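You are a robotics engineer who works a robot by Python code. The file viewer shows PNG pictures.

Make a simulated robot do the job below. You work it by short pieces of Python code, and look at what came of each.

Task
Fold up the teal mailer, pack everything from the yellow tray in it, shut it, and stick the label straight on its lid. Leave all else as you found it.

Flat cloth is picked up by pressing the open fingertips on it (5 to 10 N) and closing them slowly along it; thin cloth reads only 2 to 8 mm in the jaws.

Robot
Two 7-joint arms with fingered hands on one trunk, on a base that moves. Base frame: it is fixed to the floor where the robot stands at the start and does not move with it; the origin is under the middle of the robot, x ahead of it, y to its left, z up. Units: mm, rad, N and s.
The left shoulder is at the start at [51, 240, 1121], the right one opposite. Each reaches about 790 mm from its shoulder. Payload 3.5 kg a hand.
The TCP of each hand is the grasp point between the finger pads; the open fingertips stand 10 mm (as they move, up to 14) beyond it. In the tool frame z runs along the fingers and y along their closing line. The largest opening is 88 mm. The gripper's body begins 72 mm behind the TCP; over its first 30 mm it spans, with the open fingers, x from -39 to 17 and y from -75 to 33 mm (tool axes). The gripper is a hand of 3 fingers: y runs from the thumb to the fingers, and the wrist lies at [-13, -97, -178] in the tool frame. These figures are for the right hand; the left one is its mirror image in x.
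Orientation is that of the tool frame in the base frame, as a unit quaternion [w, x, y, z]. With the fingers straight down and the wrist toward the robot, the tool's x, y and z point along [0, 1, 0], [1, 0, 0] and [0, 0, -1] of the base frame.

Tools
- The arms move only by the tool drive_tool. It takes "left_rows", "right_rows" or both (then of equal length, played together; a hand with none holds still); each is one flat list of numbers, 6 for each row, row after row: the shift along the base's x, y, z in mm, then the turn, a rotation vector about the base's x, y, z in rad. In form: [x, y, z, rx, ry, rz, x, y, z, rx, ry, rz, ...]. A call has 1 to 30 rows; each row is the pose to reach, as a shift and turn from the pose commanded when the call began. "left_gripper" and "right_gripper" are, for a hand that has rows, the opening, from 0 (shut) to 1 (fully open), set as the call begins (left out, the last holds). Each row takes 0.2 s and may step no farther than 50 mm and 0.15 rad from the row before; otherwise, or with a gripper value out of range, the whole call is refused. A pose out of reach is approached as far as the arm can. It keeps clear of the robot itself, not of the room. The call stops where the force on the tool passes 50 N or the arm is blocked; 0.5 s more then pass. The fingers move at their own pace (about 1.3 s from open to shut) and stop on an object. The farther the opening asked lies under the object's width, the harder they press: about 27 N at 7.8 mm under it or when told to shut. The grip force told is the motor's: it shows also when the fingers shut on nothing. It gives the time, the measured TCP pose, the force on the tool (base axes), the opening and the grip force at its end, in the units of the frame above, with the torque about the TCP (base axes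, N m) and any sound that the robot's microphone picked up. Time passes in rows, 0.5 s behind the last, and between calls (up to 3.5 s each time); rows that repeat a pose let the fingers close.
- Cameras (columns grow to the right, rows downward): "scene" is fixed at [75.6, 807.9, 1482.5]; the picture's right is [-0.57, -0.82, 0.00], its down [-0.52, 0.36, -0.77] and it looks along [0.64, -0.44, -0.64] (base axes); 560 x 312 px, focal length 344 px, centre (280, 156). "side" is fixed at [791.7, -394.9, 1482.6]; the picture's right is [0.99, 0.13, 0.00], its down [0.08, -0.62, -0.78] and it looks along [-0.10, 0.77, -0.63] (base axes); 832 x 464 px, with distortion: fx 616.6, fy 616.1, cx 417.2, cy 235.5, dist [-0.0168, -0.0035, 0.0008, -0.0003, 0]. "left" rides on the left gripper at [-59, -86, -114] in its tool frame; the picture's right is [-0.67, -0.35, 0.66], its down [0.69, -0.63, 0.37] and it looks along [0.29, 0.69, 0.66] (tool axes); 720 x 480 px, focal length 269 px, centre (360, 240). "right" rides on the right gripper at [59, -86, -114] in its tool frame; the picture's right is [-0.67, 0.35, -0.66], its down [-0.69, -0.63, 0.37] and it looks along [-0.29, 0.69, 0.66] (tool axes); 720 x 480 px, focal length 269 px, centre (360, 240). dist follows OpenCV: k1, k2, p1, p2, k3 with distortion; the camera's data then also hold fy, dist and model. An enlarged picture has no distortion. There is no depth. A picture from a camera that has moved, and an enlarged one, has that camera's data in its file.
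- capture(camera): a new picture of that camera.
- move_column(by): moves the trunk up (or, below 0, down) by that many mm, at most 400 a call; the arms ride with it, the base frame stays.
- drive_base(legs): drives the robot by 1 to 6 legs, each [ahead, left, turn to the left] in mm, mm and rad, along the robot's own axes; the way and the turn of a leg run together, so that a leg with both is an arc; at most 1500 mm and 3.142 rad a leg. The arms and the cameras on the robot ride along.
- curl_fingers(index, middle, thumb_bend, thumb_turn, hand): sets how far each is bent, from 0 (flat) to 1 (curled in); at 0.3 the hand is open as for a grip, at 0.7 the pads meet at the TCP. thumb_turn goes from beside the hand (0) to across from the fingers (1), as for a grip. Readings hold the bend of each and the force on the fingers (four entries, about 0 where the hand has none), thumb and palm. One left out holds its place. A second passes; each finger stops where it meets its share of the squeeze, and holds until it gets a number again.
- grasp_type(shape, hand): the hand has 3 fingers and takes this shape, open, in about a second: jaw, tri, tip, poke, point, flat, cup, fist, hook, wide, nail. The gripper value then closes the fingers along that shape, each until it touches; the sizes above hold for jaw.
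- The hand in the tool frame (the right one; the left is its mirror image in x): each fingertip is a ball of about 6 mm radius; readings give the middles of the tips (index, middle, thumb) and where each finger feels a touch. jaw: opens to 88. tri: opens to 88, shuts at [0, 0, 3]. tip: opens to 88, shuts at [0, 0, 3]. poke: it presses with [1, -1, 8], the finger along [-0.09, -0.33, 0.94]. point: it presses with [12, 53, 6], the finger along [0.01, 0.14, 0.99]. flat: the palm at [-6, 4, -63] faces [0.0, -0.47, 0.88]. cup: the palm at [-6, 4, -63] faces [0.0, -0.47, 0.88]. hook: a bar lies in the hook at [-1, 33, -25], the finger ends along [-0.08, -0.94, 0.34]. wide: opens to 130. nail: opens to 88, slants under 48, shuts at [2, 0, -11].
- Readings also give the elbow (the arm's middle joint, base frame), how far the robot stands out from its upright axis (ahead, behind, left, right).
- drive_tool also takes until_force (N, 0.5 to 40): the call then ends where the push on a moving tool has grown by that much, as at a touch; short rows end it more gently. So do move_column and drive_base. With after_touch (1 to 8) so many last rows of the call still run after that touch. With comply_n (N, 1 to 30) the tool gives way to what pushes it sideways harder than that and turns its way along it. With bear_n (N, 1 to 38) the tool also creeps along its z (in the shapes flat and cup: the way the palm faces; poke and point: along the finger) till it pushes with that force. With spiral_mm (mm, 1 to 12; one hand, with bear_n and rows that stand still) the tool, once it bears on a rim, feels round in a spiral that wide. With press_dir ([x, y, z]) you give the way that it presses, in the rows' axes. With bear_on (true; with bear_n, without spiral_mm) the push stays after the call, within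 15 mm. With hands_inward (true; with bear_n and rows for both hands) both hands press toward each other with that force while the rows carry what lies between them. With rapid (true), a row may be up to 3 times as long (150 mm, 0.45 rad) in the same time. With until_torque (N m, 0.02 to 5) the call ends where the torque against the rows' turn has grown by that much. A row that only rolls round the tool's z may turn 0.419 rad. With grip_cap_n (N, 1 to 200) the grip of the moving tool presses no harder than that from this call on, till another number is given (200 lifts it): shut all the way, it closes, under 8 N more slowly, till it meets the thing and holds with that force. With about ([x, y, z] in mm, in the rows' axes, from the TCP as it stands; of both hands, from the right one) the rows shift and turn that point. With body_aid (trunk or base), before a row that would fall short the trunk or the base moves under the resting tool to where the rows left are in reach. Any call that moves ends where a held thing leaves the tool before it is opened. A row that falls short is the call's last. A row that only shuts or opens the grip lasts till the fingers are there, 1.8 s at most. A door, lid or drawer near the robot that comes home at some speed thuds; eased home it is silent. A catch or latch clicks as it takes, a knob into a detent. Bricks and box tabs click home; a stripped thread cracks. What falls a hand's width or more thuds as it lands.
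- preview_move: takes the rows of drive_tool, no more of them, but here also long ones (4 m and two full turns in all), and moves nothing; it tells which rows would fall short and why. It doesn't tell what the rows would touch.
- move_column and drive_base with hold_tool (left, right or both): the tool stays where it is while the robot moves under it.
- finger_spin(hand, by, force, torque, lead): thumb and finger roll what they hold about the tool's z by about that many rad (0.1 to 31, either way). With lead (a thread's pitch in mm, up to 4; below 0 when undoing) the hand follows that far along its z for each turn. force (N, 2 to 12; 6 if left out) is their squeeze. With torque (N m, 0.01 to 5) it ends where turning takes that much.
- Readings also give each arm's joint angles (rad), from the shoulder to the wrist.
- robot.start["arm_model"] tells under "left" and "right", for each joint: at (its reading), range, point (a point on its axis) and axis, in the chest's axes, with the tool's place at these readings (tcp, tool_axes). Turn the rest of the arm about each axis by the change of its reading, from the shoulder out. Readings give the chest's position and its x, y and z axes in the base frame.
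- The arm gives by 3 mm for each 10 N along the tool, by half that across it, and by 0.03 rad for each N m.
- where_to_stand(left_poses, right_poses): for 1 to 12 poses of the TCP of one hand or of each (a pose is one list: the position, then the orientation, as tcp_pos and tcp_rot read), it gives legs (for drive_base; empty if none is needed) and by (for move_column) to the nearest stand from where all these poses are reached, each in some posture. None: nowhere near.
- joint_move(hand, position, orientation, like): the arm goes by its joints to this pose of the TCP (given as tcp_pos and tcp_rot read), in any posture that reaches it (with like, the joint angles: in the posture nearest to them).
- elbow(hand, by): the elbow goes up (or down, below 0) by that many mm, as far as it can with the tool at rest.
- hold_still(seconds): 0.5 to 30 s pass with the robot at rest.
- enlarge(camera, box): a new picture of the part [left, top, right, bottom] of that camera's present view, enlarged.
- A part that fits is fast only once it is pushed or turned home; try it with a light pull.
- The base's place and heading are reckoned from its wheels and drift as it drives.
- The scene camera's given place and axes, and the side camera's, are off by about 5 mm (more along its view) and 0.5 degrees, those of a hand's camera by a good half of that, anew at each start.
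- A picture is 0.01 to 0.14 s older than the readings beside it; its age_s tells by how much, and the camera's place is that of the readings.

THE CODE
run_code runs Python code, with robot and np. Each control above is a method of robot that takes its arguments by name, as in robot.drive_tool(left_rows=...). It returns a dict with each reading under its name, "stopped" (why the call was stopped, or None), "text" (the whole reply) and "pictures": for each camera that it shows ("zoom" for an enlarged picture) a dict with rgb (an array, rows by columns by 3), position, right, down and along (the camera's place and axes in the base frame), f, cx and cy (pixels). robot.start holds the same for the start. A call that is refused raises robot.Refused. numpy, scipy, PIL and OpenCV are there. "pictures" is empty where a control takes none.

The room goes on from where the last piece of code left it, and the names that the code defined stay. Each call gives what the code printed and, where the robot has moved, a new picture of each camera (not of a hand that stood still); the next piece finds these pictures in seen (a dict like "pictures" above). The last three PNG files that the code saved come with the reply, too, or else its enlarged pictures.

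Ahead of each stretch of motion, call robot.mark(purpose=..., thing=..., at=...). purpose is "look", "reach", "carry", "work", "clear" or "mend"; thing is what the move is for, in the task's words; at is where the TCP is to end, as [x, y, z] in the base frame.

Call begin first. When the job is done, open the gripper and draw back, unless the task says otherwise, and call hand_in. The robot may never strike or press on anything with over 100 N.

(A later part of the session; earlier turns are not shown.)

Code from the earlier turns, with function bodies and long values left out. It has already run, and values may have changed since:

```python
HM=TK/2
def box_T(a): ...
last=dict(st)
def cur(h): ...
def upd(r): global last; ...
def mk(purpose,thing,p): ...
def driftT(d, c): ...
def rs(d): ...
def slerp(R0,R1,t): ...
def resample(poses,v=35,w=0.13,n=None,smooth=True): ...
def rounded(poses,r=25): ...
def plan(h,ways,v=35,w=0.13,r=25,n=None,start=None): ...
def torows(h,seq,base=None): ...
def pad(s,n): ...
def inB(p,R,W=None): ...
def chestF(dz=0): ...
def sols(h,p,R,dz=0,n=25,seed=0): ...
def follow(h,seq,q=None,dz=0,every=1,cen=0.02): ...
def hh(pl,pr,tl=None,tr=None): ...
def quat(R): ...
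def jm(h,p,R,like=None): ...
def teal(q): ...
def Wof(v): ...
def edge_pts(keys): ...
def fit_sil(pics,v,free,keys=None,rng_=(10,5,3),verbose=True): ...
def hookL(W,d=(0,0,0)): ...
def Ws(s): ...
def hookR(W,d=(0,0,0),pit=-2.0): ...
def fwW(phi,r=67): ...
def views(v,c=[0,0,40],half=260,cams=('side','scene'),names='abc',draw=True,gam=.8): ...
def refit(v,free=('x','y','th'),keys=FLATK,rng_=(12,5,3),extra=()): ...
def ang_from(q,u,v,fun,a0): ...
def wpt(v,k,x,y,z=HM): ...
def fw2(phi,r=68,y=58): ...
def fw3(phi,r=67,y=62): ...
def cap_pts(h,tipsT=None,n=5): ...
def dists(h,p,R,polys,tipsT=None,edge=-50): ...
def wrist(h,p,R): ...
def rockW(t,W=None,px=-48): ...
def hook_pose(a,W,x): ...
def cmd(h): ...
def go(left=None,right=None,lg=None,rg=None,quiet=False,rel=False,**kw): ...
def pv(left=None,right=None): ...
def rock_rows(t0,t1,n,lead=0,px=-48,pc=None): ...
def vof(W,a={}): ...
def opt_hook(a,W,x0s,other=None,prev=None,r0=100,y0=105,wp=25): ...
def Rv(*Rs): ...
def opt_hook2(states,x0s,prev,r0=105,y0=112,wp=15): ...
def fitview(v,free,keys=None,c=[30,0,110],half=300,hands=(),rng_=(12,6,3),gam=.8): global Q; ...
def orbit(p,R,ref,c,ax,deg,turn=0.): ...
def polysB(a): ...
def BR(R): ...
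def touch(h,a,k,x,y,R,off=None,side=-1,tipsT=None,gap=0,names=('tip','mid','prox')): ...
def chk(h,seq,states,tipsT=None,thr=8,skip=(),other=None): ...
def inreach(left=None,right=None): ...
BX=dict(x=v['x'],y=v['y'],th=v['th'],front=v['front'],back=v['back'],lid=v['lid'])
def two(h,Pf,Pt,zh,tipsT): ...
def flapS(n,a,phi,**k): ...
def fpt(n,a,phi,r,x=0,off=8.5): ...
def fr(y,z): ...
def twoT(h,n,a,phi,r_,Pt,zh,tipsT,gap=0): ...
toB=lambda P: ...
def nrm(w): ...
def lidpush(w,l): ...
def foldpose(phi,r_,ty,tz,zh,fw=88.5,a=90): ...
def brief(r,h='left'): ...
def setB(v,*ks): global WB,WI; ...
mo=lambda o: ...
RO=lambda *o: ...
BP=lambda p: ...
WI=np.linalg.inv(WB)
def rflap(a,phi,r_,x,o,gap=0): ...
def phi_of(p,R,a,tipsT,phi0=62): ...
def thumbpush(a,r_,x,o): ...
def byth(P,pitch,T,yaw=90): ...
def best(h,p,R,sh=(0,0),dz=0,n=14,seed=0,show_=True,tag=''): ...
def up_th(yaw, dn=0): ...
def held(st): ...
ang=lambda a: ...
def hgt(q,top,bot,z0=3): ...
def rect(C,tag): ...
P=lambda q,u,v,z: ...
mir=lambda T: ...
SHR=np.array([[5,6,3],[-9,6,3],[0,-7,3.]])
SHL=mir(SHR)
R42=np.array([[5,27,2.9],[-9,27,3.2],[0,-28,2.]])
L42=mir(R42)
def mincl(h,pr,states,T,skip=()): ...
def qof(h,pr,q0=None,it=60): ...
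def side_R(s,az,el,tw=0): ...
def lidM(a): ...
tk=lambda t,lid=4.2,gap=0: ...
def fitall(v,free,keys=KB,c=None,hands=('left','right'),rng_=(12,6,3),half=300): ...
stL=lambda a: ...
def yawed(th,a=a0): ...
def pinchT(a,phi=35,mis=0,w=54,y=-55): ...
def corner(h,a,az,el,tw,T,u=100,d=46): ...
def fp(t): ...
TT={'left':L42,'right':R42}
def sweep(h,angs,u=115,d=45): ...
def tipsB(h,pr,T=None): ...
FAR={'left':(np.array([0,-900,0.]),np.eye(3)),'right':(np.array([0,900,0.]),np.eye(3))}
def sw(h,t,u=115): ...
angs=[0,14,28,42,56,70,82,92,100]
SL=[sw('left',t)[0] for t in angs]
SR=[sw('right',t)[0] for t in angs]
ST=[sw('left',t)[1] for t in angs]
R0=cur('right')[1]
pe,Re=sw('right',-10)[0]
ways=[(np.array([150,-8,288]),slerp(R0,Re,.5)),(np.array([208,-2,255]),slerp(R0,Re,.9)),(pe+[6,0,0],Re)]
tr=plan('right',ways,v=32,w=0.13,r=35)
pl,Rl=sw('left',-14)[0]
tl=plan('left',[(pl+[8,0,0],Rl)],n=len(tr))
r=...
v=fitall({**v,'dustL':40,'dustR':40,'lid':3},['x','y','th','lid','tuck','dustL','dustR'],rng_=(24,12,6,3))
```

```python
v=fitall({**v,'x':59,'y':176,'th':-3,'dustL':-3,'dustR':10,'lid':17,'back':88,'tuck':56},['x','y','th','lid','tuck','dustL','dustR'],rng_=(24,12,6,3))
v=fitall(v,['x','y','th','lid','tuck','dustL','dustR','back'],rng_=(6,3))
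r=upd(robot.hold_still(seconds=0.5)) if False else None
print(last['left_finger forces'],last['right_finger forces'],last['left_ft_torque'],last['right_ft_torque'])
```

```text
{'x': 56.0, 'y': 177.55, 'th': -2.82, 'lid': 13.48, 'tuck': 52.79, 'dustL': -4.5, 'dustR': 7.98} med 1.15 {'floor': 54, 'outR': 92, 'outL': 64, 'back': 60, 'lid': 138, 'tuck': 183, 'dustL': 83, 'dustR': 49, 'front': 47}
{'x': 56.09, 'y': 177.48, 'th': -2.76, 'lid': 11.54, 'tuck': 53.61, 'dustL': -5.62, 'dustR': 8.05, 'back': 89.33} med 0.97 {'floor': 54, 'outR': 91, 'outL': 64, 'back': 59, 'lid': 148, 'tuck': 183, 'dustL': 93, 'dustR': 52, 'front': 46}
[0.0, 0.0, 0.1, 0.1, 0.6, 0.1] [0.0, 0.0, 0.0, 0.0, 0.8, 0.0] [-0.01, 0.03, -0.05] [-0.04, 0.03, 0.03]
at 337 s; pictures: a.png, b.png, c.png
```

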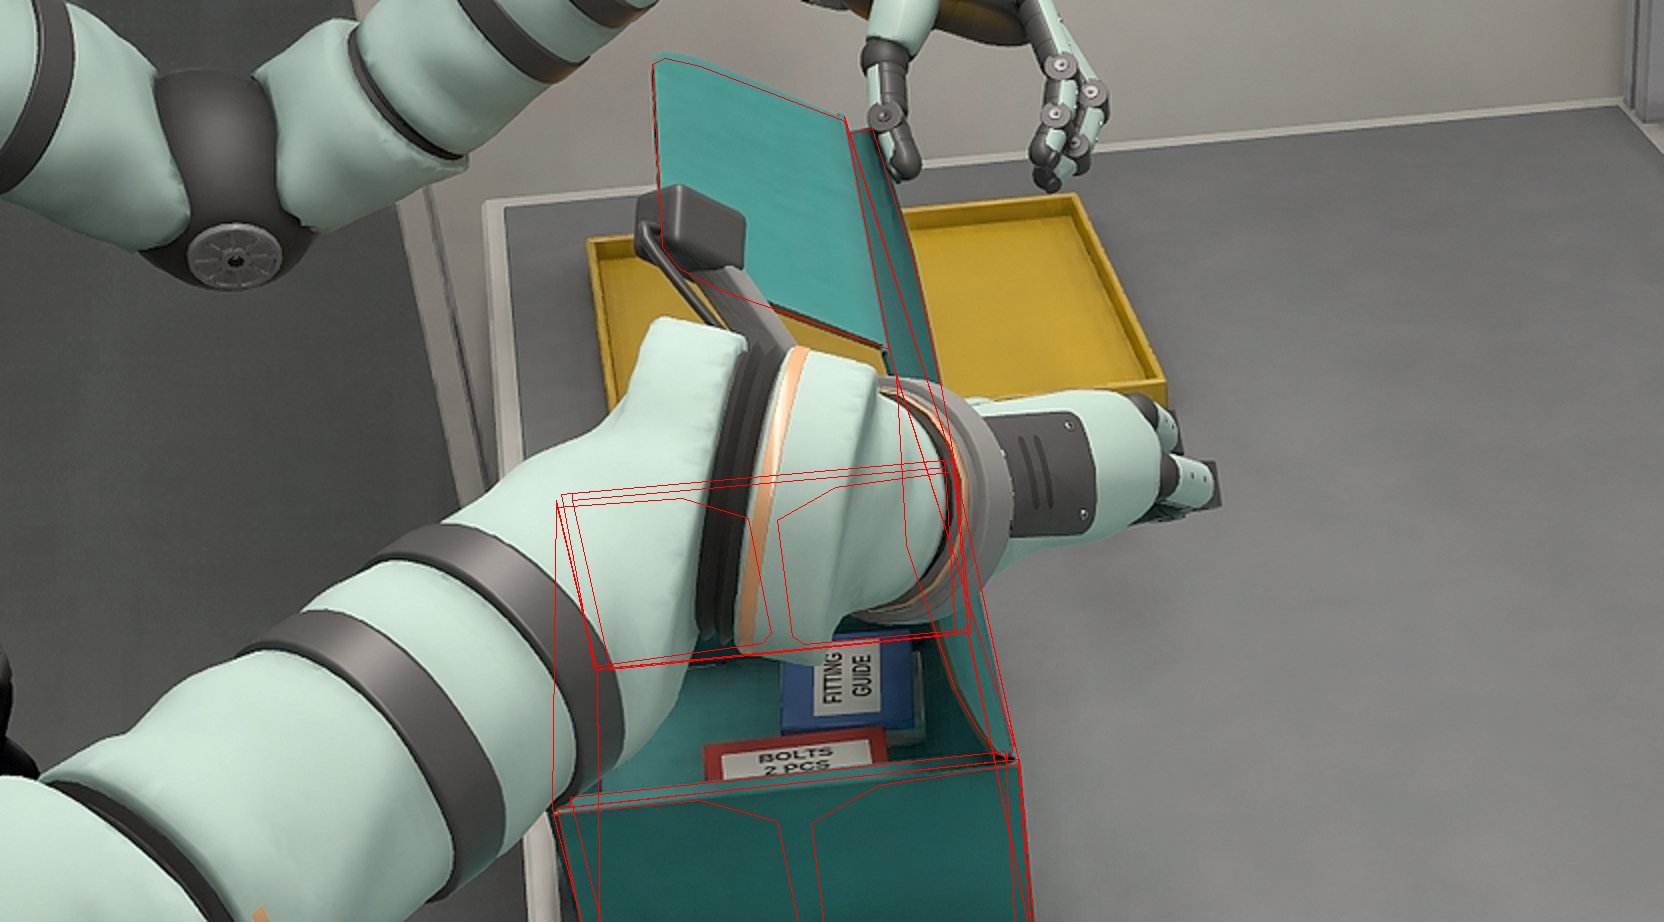

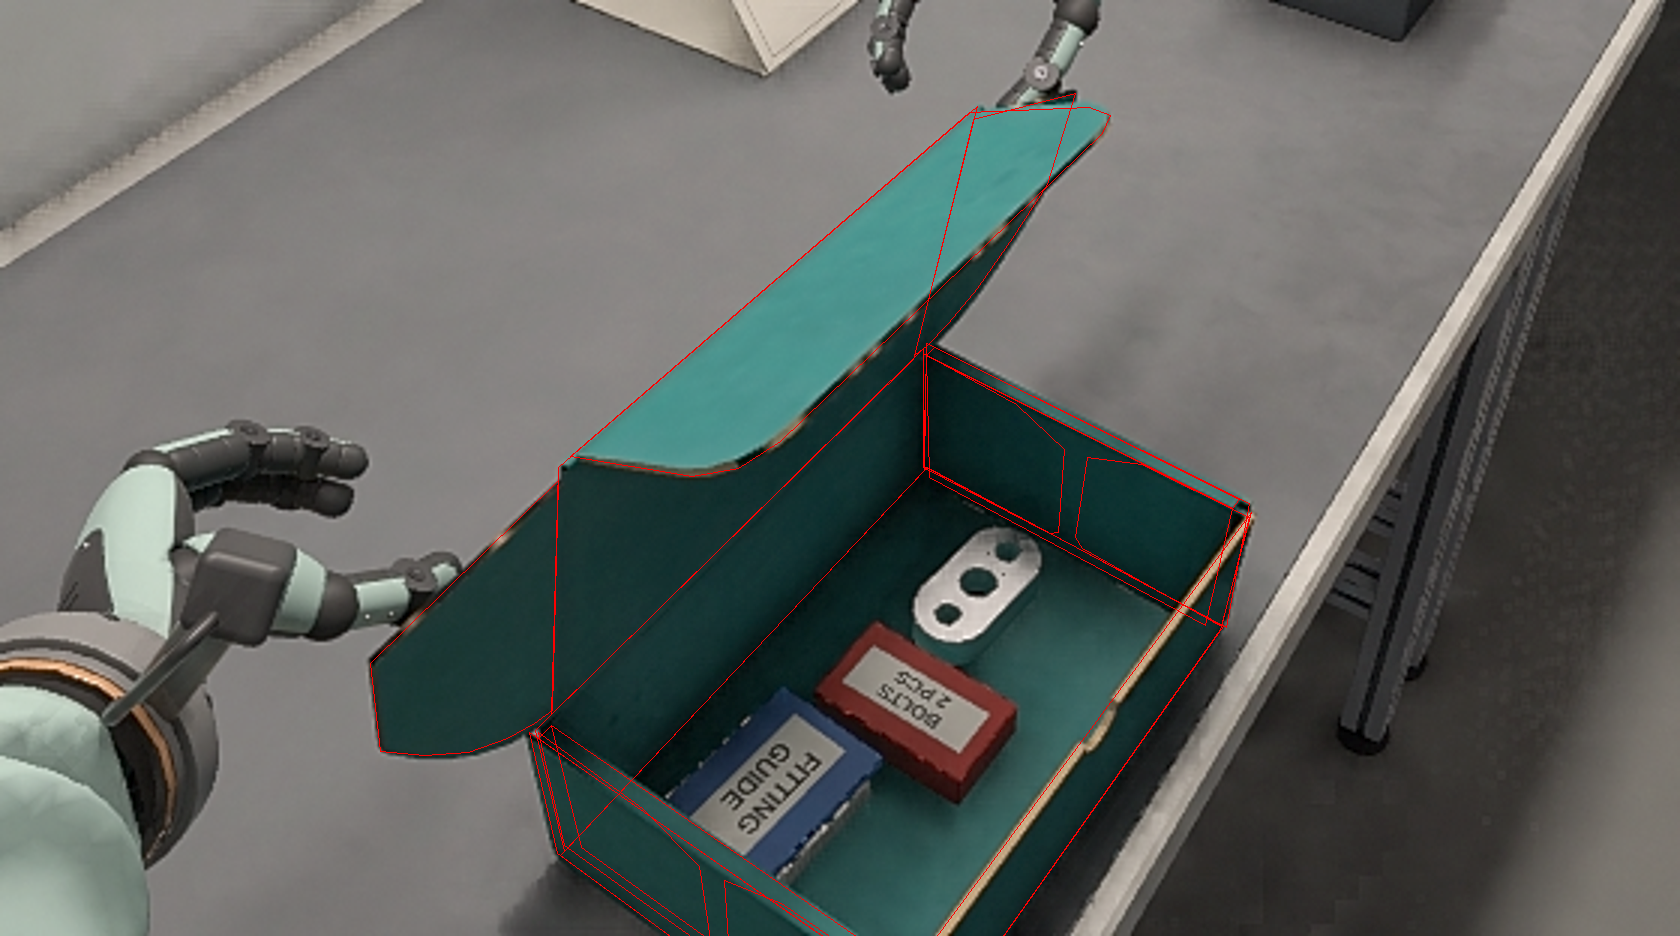

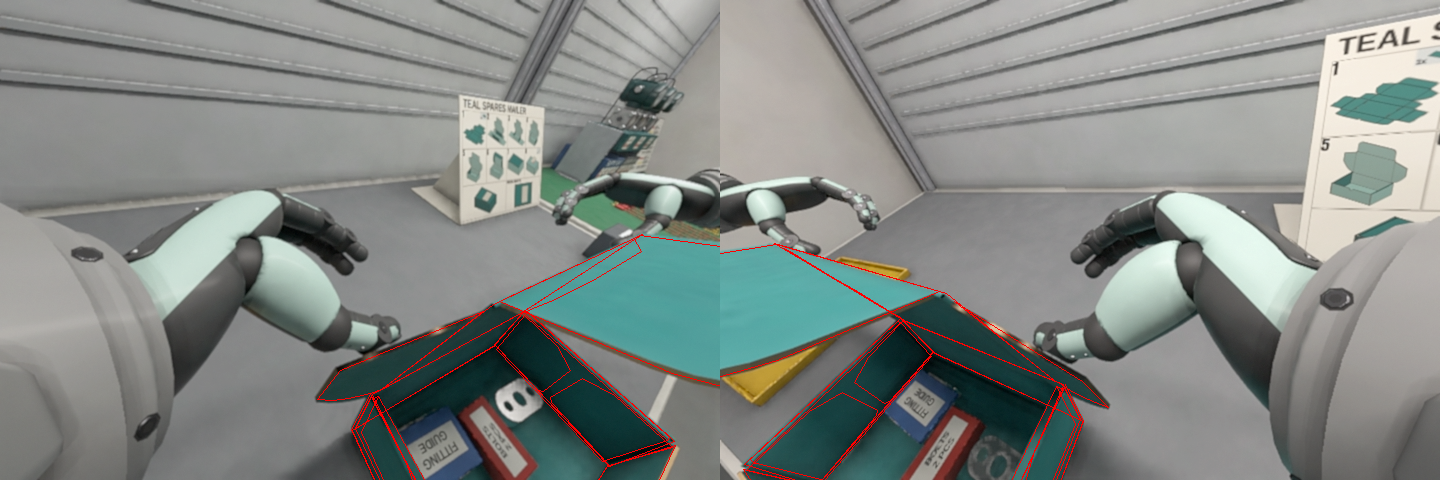

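```python
setB(v,'lid','tuck','dustL','dustR','back')
print(tipsB('left',cur('left')).round(),tipsB('right',cur('right')).round())
SHT={'left':SHL,'right':SHR}
def pinchD(h,a,az,el=35,u=100,d=44):
    s,n=(1,'L') if h=='left' else (-1,'R');W={**BX,**a};M=Wof(W)@box_T(W)['dust'+n]
    R=lidM(a)[:3,:3]@lidM({'lid':3,'back':87})[:3,:3].T@BR(side_R(s,az,el,0))
    return ((M@[155+u,s*(110+d),HM,1])[:3]-R@[0,0,2.5],R)
for el in(25,35,45):
  for h in('left','right'):
    sts=[{'back':87,'lid':2,'dustL':t,'dustR':t} for t in(0,10,20,45,78)]
    s=[pinchD(h,a,az,el) for a,az in zip(sts,(0,28,40,47,54))]
    print(el,h);follow(h,s)
    print('   ',[mincl(h,pr,[a],SHT[h],skip=('dust',)) for pr,a in zip(s,sts)])
  print(hh(pinchD('left',sts[-1],54,el),pinchD('right',sts[-1],54,el),SHL,SHR))
```

```text
[[125. 131. 200.]
 [126. 138. 188.]
 [ 71. 143. 196.]] [[ 114. -143.  198.]
 [ 115. -150.  186.]
 [  60. -150.  194.]]
25 left
   0 [ 0.56  0.54  0.04  1.73  1.69 -1.35  1.08] m 0.79 err 0 elb [-189.  546.  107.]
   1 [ 0.41  0.4  -0.    2.1   0.95 -1.32  1.67] m 0.41 err 0 elb [-230.  517.   67.]
   2 [ 0.38  0.23 -0.03  2.21  0.64 -1.46  1.83] m 0.3 err 0 elb [-242.  468.   47.]
   3 [ 0.34  0.11 -0.1   2.29  0.43 -1.55  1.92] m 0.22 err 0 elb [-256.  434.   37.]
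   4 [ 0.32  0.   -0.23  2.32  0.17 -1.62  2.03] m 0.2 err 0 elb [-266.  398.   33.]
    [(99, ''), (99, ''), (99, ''), (99, ''), (99, '')]
25 right
   0 [ 0.74  1.14 -0.66  1.86  1.64 -0.5   1.19] m 0.65 err 0 elb [-204. -314.  235.]
   1 [ 0.43  0.56 -0.2   2.18  0.76 -1.27  1.99] m 0.34 err 0 elb [-238. -214.   86.]
   2 [ 0.37  0.17 -0.12  2.26  0.49 -1.53  1.94] m 0.26 err 0 elb [-254. -109.   41.]
   3 [ 0.33  0.04 -0.2   2.31  0.26 -1.6   1.99] m 0.2 err 0 elb [-269.  -68.   33.]
   4 [ 0.32 -0.06 -0.33  2.3   0.   -1.66  2.11] m 0.21 err 0 elb [-277.  -34.   33.]
    [(99, ''), (99, ''), (99, ''), (99, ''), (99, '')]
(141, 'cam', 'cam')
35 left
   0 [ 0.62  0.63 -0.04  1.77  1.62 -1.41  1.16] m 0.75 err 0 elb [-177.  563.  128.]
   1 [ 0.5   0.51 -0.08  2.11  0.99 -1.52  1.8 ] m 0.41 err 0 elb [-204.  539.   92.]
   2 [ 0.48  0.27 -0.06  2.2   0.73 -1.74  1.92] m 0.31 err 0 elb [-211.  476.   63.]
   3 [ 0.45  0.1  -0.09  2.28  0.53 -1.86  1.95] m 0.24 err 0 elb [-225.  425.   49.]
   4 [ 0.43 -0.04 -0.2   2.3   0.28 -1.92  2.03] m 0.22 err 0 elb [-236.  382.   45.]
    [(99, ''), (99, ''), (99, ''), (99, ''), (99, '')]
35 right
   0 [ 0.87  1.19 -0.76  1.9   1.51 -0.63  1.37] m 0.62 err 0 elb [-191. -315.  264.]
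   1 [ 0.56  0.71 -0.31  2.18  0.88 -1.47  2.14] m 0.34 err 0 elb [-206. -242.  127.]
   2 [ 0.48  0.21 -0.14  2.24  0.61 -1.83  2.02] m 0.27 err 0 elb [-222. -114.   56.]
   3 [ 0.44  0.01 -0.17  2.29  0.37 -1.91  2.01] m 0.22 err 0 elb [-238.  -55.   45.]
   4 [ 0.43 -0.11 -0.29  2.28  0.12 -1.95  2.09] m 0.23 err 0 elb [-248.  -17.   46.]
    [(99, ''), (99, ''), (99, ''), (99, ''), (99, '')]
(116, 'cam', 'cam')
45 left
   0 [ 0.69  0.71 -0.14  1.8   1.57 -1.47  1.24] m 0.71 err 0 elb [-163.  577.  153.]
   1 [ 0.62  0.64 -0.2   2.09  1.07 -1.68  1.94] m 0.42 err 0 elb [-176.  564.  129.]
   2 [ 0.59  0.37 -0.13  2.17  0.87 -2.    2.07] m 0.34 err 0 elb [-179.  494.   88.]
   3 [ 0.56  0.06 -0.08  2.23  0.62 -2.15  1.99] m 0.28 err 0 elb [-196.  408.   63.]
   4 [ 0.54 -0.12 -0.15  2.25  0.34 -2.18  1.99] m 0.27 err 0 elb [-212.  354.   61.]
    [(99, ''), (99, ''), (99, ''), (99, ''), (99, '')]
45 right
   0 [ 0.99  1.2  -0.83  1.92  1.46 -0.81  1.49] m 0.59 err 0 elb [-177. -310.  284.]
   1 [ 0.75  0.87 -0.49  2.16  1.03 -1.6   2.29] m 0.35 err 0 elb [-173. -266.  185.]
   2 [ 0.61  0.3  -0.2   2.2   0.79 -2.12  2.19] m 0.31 err 0 elb [-186. -132.   81.]
   3 [ 0.55 -0.06 -0.14  2.24  0.45 -2.18  2.  ] m 0.27 err 0 elb [-212.  -31.   60.]
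   4 [ 0.53 -0.19 -0.23  2.22  0.19 -2.19  2.05] m 0.21 err 0 elb [-225.   10.   62.]
    [(99, ''), (99, ''), (99, ''), (99, ''), (99, '')]
(88, 'cam', 'cam')
at 337 s; pictures: none, as the robot has not moved
```

```python
rest={'back':87,'lid':3,'dustL':-11,'dustR':3}
def outp(h,a,az,el=28,u=98,d=84): return pinchD(h,a,az,el,u,d)
oL=outp('left',rest,-8);oR=outp('right',rest,0)
sL=plan('left',[oL],v=14,w=.06);sR=plan('right',[oR],v=14,w=.06);n=max(len(sL),len(sR))
sL=plan('left',[oL],n=n);sR=plan('right',[oR],n=n)
for h,s in(('left',sL),('right',sR)):
    for pr in s: print(h,tipsB(h,pr).round().tolist(),mincl(h,pr,[rest],TT[h]))
sts=[{'back':87,'lid':2,'dustL':t,'dustR':t} for t in(0,4,10,20,32,45,60,78)];azs=(0,14,28,38,42,45,48,50)
fL=[pinchD('left',a,az,28) for a,az in zip(sts,azs)];fR=[pinchD('right',a,az,28) for a,az in zip(sts,azs)]
print(inreach(sL+fL,sR+fR))
```

```text
left [[124.0, 142.0, 196.0], [125.0, 149.0, 184.0], [71.0, 154.0, 192.0]] (10.1, 'dustL:ttip')
left [[124.0, 153.0, 192.0], [125.0, 160.0, 180.0], [70.0, 164.0, 188.0]] (12.4, 'dustL:ttip')
left [[124.0, 164.0, 189.0], [125.0, 171.0, 176.0], [70.0, 175.0, 185.0]] (14.7, 'dustL:ttip')
left [[124.0, 175.0, 185.0], [125.0, 181.0, 173.0], [70.0, 186.0, 181.0]] (17.4, 'dustL:ttip')
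left [[123.0, 186.0, 182.0], [124.0, 192.0, 169.0], [69.0, 197.0, 178.0]] (23.0, 'dustL:ttip')
right [[112.0, -152.0, 195.0], [113.0, -160.0, 183.0], [57.0, -159.0, 191.0]] (12.4, 'dustR:ttip')
right [[110.0, -162.0, 192.0], [110.0, -169.0, 179.0], [55.0, -168.0, 187.0]] (14.2, 'dustR:ttip')
right [[108.0, -172.0, 188.0], [108.0, -179.0, 176.0], [53.0, -177.0, 184.0]] (15.9, 'dustR:ttip')
right [[106.0, -181.0, 185.0], [106.0, -188.0, 173.0], [51.0, -186.0, 181.0]] (19.0, 'dustR:ttip')
right [[104.0, -191.0, 182.0], [104.0, -197.0, 169.0], [49.0, -194.0, 178.0]] (21.6, 'dustR:tip0')
preview 13 ['every row is in reach']
True
at 337 s; pictures: scene, side
```

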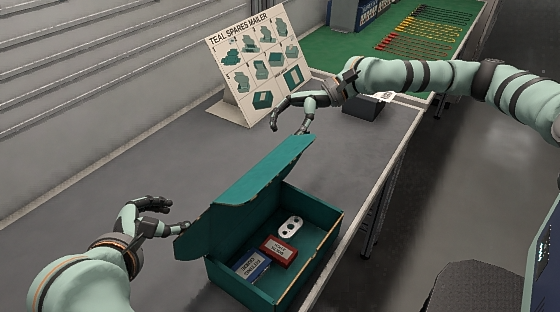

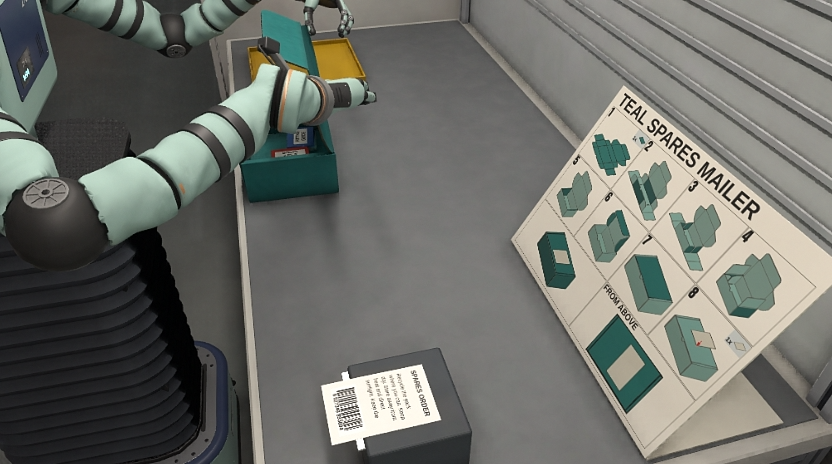

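```python
def rel_way(h,o):
    p,R=cur(h);m=p+(o[0]-p)*np.array([0,.8,.7])+BR(np.eye(3))@np.array([7,0,0])
    return plan(h,[(m,slerp(R,o[1],.7)),o],n=6,r=10)
sL=rel_way('left',oL);sR=rel_way('right',oR)
for h,s in(('left',sL),('right',sR)):
    for pr in s: print(h,tipsB(h,pr).round().tolist())
mk('mend','dust flaps of the teal mailer',sR[-1][0])
r=go(left=sL,right=sR)
v=fitall({**v,**rest},['x','y','th','lid','tuck','dustL','dustR'],rng_=(12,6,3))
v=fitall(v,['x','y','th','lid','tuck','dustL','dustR','back'],rng_=(6,3))
```

```text
left [[126.0, 140.0, 197.0], [127.0, 147.0, 185.0], [72.0, 152.0, 193.0]]
left [[127.0, 150.0, 194.0], [128.0, 157.0, 182.0], [73.0, 161.0, 190.0]]
left [[128.0, 159.0, 191.0], [129.0, 166.0, 179.0], [74.0, 171.0, 187.0]]
left [[129.0, 169.0, 189.0], [130.0, 175.0, 176.0], [75.0, 180.0, 185.0]]
left [[128.0, 178.0, 185.0], [129.0, 184.0, 173.0], [74.0, 189.0, 181.0]]
left [[123.0, 186.0, 182.0], [124.0, 192.0, 169.0], [69.0, 197.0, 178.0]]
right [[117.0, -152.0, 195.0], [117.0, -159.0, 183.0], [62.0, -159.0, 191.0]]
right [[119.0, -162.0, 192.0], [119.0, -169.0, 180.0], [64.0, -168.0, 188.0]]
right [[121.0, -171.0, 189.0], [121.0, -178.0, 177.0], [66.0, -177.0, 185.0]]
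right [[120.0, -181.0, 186.0], [120.0, -187.0, 174.0], [65.0, -185.0, 182.0]]
right [[112.0, -187.0, 184.0], [112.0, -193.0, 171.0], [57.0, -190.0, 180.0]]
right [[104.0, -191.0, 182.0], [104.0, -197.0, 169.0], [49.0, -194.0, 178.0]]
rows 6 []
t 338.4 stopped: None {}
  left tcp [162.4 366.8 179.6] ypr [-10.4  -0.4 -62. ] F [ 0.8 -0.8  0.3] w 41.9 gf 0.1 ff [0.1, 0.0, 0.0, 0.0, 0.0, 0.0] q [ 0.67  0.58  0.09  1.5   1.92 -1.54  0.89]
     tips [[(188.0), (356.0), (182.4)], [(189.0), (363.2), (170.2)], [(134.9), (369.1), (178.3)]]
  right tcp [122.  -21.6 179.5] ypr [-2.9 -0.3 62.1] F [ 0.7 -0.5  0.3] w 44.1 gf 0.0 ff [0.1, 0.1, 0.0, 0.1, 0.1, 0.0] q [ 0.67  1.24 -0.6   1.87  1.83 -0.51  0.99]
     tips [[(150.6), (-17.5), (182.1)], [(149.9), (-24.8), (170.9)], [(92.9), (-18.3), (178.6)]]
{'x': 55.41, 'y': 178.64, 'th': -2.26, 'lid': 5.29, 'tuck': 52.03, 'dustL': -11.5, 'dustR': 4.47} med 1.11 {'floor': 61, 'outR': 96, 'outL': 96, 'back': 50, 'lid': 150, 'tuck': 140, 'dustL': 116, 'dustR': 58, 'front': 52}
{'x': 56.06, 'y': 178.44, 'th': -2.22, 'lid': 0.82, 'tuck': 53.19, 'dustL': -12.93, 'dustR': 2.84, 'back': 90.16} med 1.07 {'floor': 63, 'outR': 96, 'outL': 93, 'back': 50, 'lid': 157, 'tuck': 139, 'dustL': 123, 'dustR': 76, 'front': 50}
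at 338 s; pictures: scene, right, left, side, a.png, b.png, c.png
```

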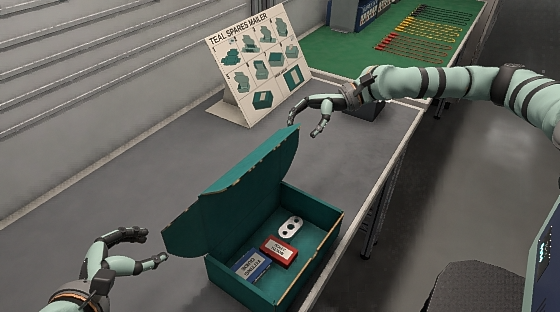

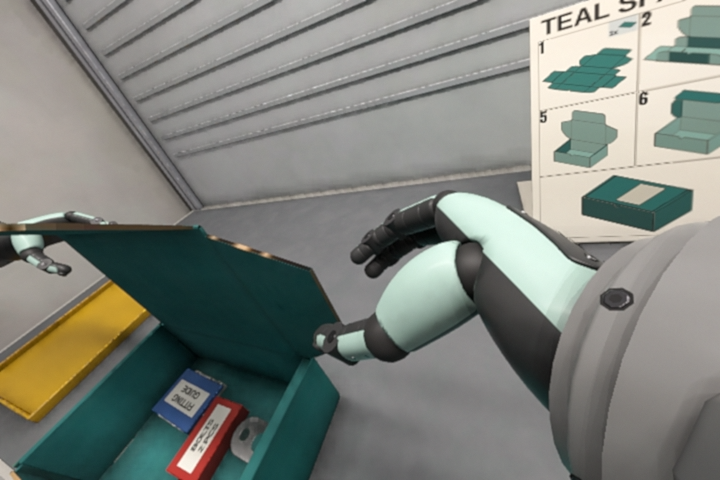

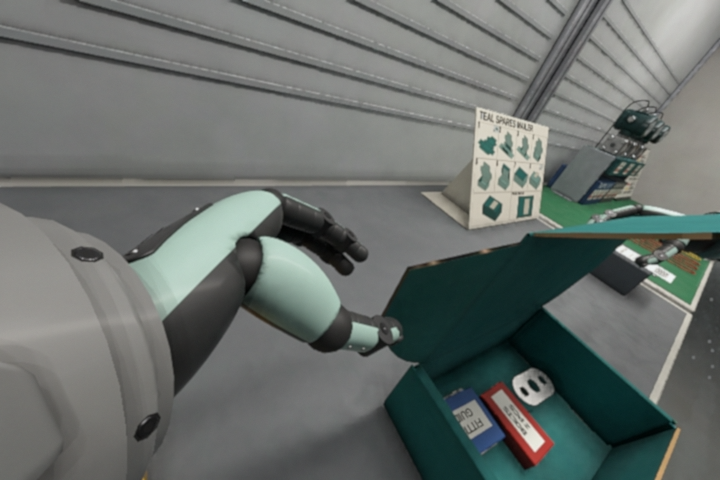

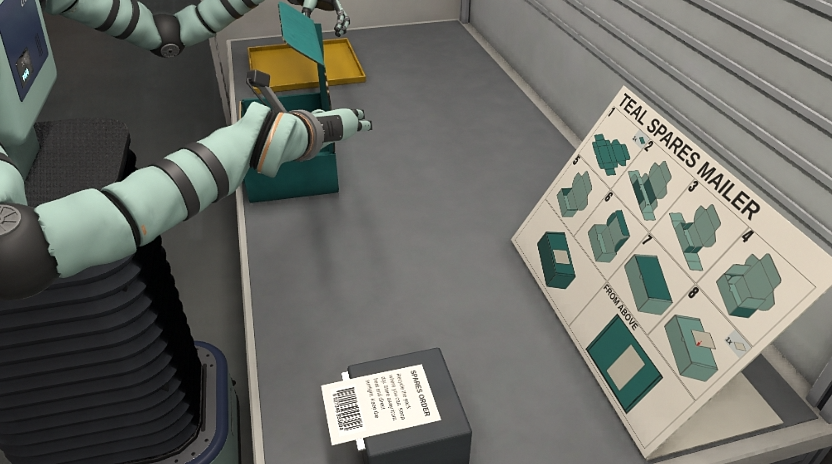

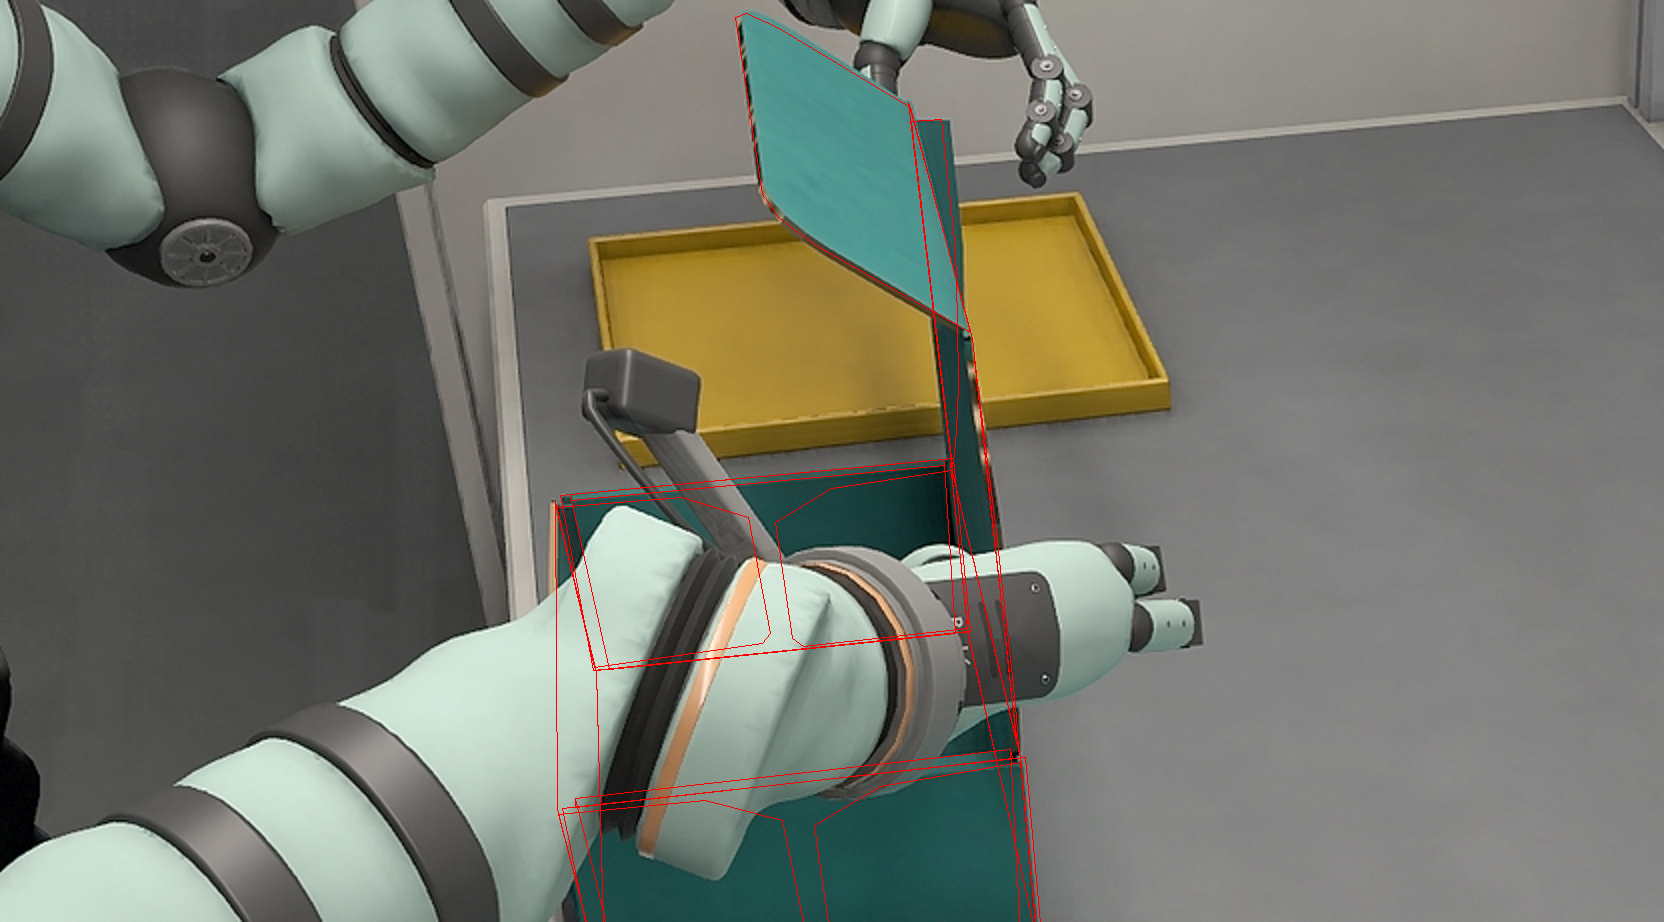

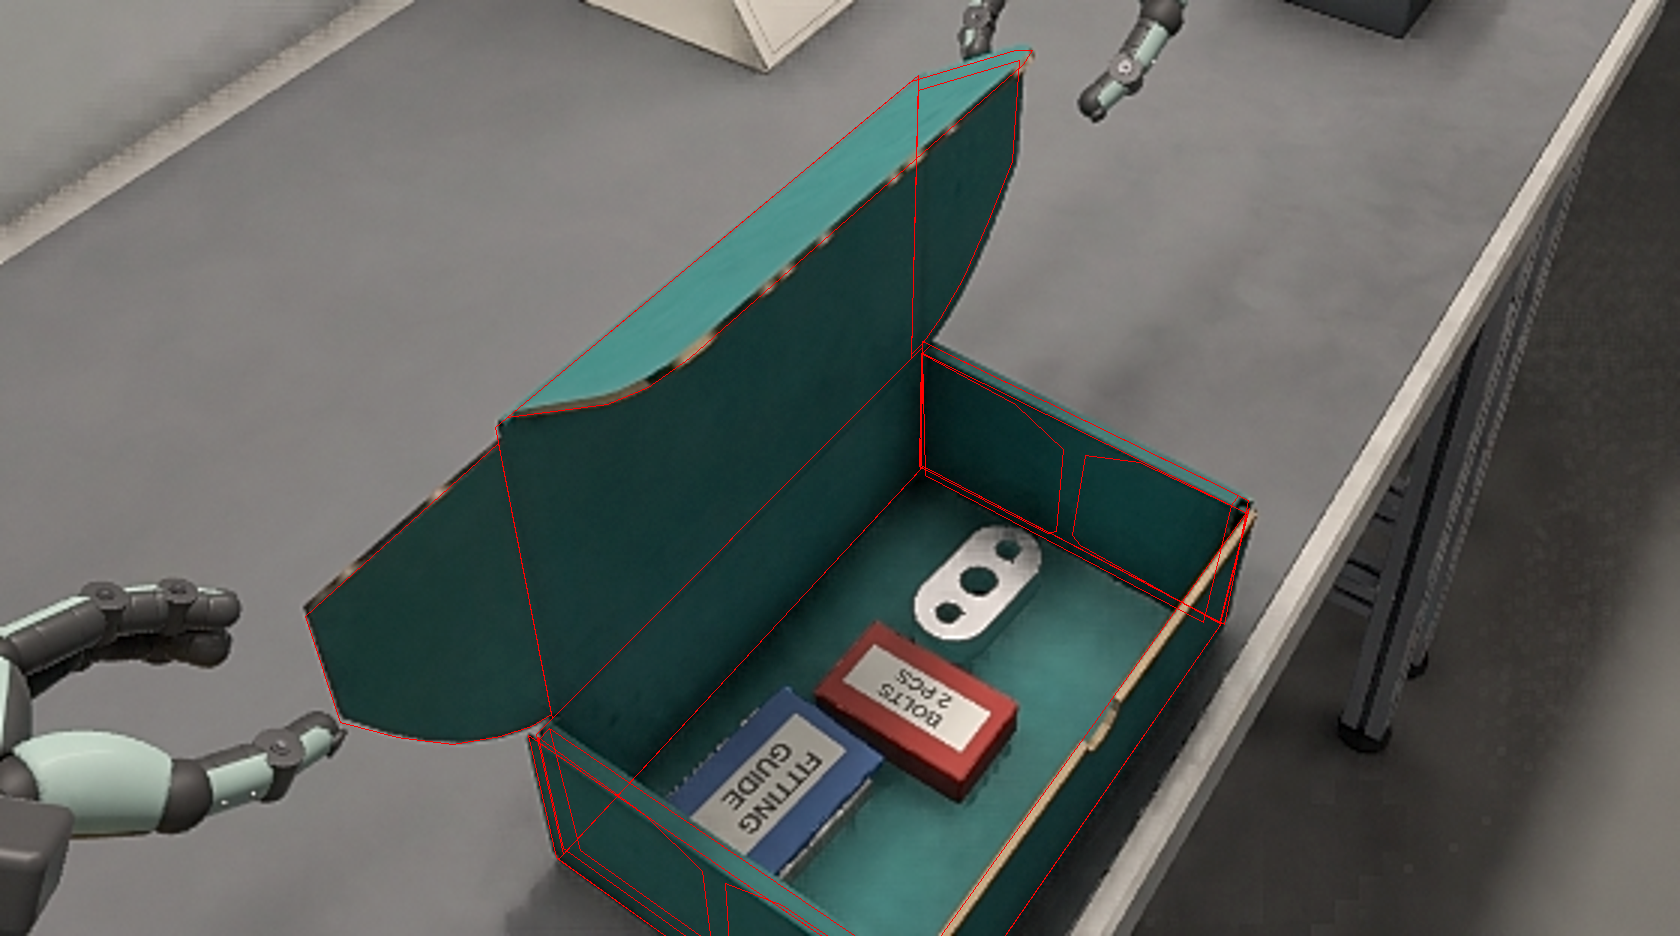

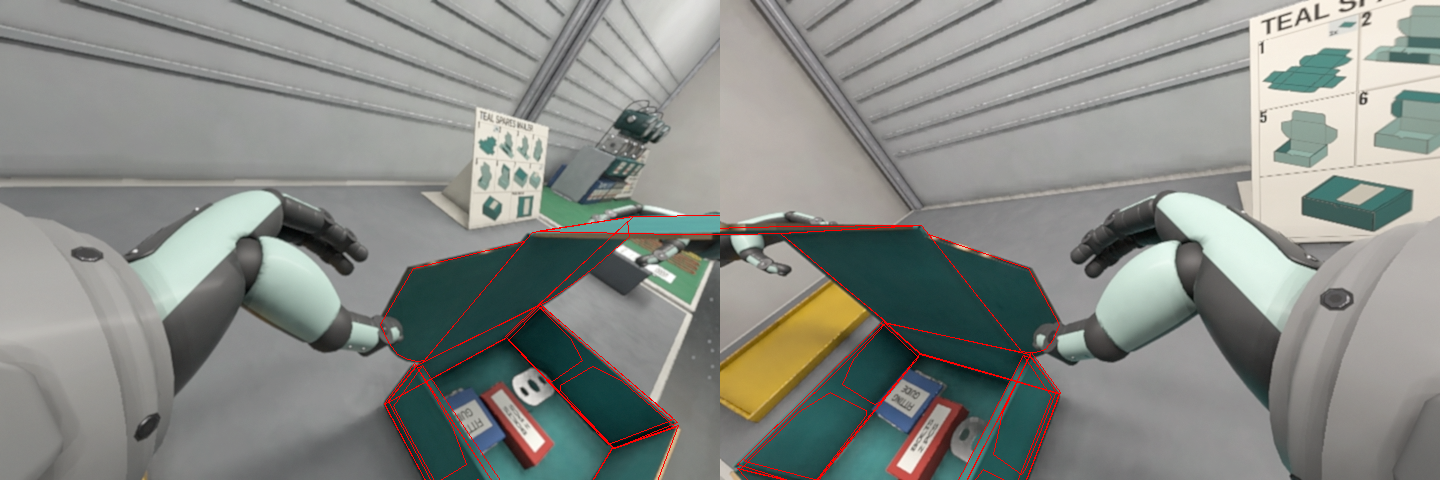

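```python
v.update(back=89,lid=2.2,dustL=-12.5,dustR=3.3,x=55.8);setB(v,'lid','tuck','dustL','dustR','back')
def pinchD(h,a,az,el=28,u=98,d=44):
    s,n=(1,'L') if h=='left' else (-1,'R');W={**BX,**a};M=Wof(W)@box_T(W)['dust'+n]
    R=lidM(a)[:3,:3]@lidM({'lid':0,'back':90})[:3,:3].T@BR(side_R(s,az,el,0))
    return ((M@[155+u,s*(110+d),HM,1])[:3]-R@[0,0,2.5],R)
gL=pinchD('left',{},-6);gR=pinchD('right',{},7)
sL=plan('left',[gL],n=3);sR=plan('right',[gR],n=3)
T26={h:np.array(TT[h])*[1,20/27.5,1] for h in TT}
for h,s in(('left',sL),('right',sR)):
    for pr in s: print(h,tipsB(h,pr,T26[h]).round().tolist(),mincl(h,pr,[{}],T26[h]))
mk('reach','dust flaps of the teal mailer',gR[0])
r=go(left=sL,right=sR,lg=26/88,rg=26/130)
if not r['stopped']:
    r=go(left=[gL]*2,right=[gR]*2,lg=0,rg=0,grip_cap_n=24)
v=fitall(v,['x','y','th','lid','dustL','dustR'],rng_=(6,3))
```

```text
left [[114.0, 172.0, 182.0], [115.0, 179.0, 170.0], [74.0, 181.0, 178.0]] (8.6, 'dustL:ttip')
left [[109.0, 160.0, 182.0], [110.0, 167.0, 170.0], [70.0, 168.0, 178.0]] (10.1, 'dustL:ttip')
left [[105.0, 148.0, 182.0], [106.0, 154.0, 170.0], [66.0, 156.0, 177.0]] (11.5, 'dustL:tip1')
right [[94.0, -180.0, 182.0], [93.0, -186.0, 170.0], [54.0, -181.0, 178.0]] (10.4, 'dustR:ttip')
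right [[94.0, -167.0, 182.0], [93.0, -173.0, 170.0], [54.0, -166.0, 178.0]] (10.9, 'dustR:ttip')
right [[94.0, -154.0, 182.0], [93.0, -160.0, 169.0], [54.0, -152.0, 177.0]] (11.7, 'dustR:ttip')
rows 3 []
t 339.4 stopped: None {}
  left tcp [148.9 329.4 181.1] ypr [-10.6   2.4 -61.7] F [-0.5 -0.4 -0.1] w 24.8 gf 0.0 ff [0.1, 0.0, 0.0, 0.0, 0.0, 0.0] q [ 0.61  0.51  0.07  1.67  1.76 -1.47  0.98]
     tips [[(166.0), (320.6), (184.3)], [(168.0), (328.1), (172.5)], [(130.1), (329.8), (179.3)]]
  right tcp [124.   18.3 180.5] ypr [-6.9  2.6 62.1] F [-0.7 -0.9 -1.4] w 25.8 gf 0.0 ff [0.0, 0.0, 0.0, 0.1, 0.0, 0.0] q [ 0.69  1.16 -0.62  2.    1.16 -0.56  1.66]
     tips [[(140.7), (20.1), (185.2)], [(142.1), (14.4), (171.6)], [(109.6), (21.5), (179.8)]]
rows 2 ['left_touch: [[-4.9, -0.6, 2.5], [10.9, 1.4, 2.4], [0.1, -1.6, 1.5]]', 'right_touch: [[5.4, -0.1, 2.6], [-6.3, -1.0, 3.0], [1.7, -3.4, 3.0]]']
t 341.3 stopped: None {}
  left tcp [148.  327.7 181.3] ypr [-10.8   2.6 -61.8] F [-0.4 -2.4  1.3] w 0.0 gf 23.5 ff [15.0, 8.2, 0.0, 0.1, 23.0, 0.1] q [ 0.61  0.51  0.07  1.66  1.76 -1.47  0.98]
     tips [[(150.2), (321.1), (183.6)], [(153.0), (329.2), (170.6)], [(142.4), (326.3), (180.0)]]
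  right tcp [122.8  17.9 179. ] ypr [-7.3  2.3 62. ] F [-0.3  2.  -0.1] w 0.2 gf 24.2 ff [16.4, 7.9, 0.0, 0.0, 23.7, 0.1] q [ 0.69  1.15 -0.62  2.    1.15 -0.56  1.66]
     tips [[(126.5), (24.1), (182.8)], [(127.0), (16.8), (171.6)], [(117.3), (20.9), (178.8)]]
{'x': 54.96, 'y': 178.12, 'th': -2.23, 'lid': 2.09, 'dustL': -12.9, 'dustR': 2.96} med 1.04 {'floor': 54, 'outR': 99, 'outL': 70, 'back': 59, 'lid': 108, 'tuck': 132, 'dustL': 113, 'dustR': 69, 'front': 44}
at 341 s; pictures: scene, right, left, side, a.png, b.png, c.png
```

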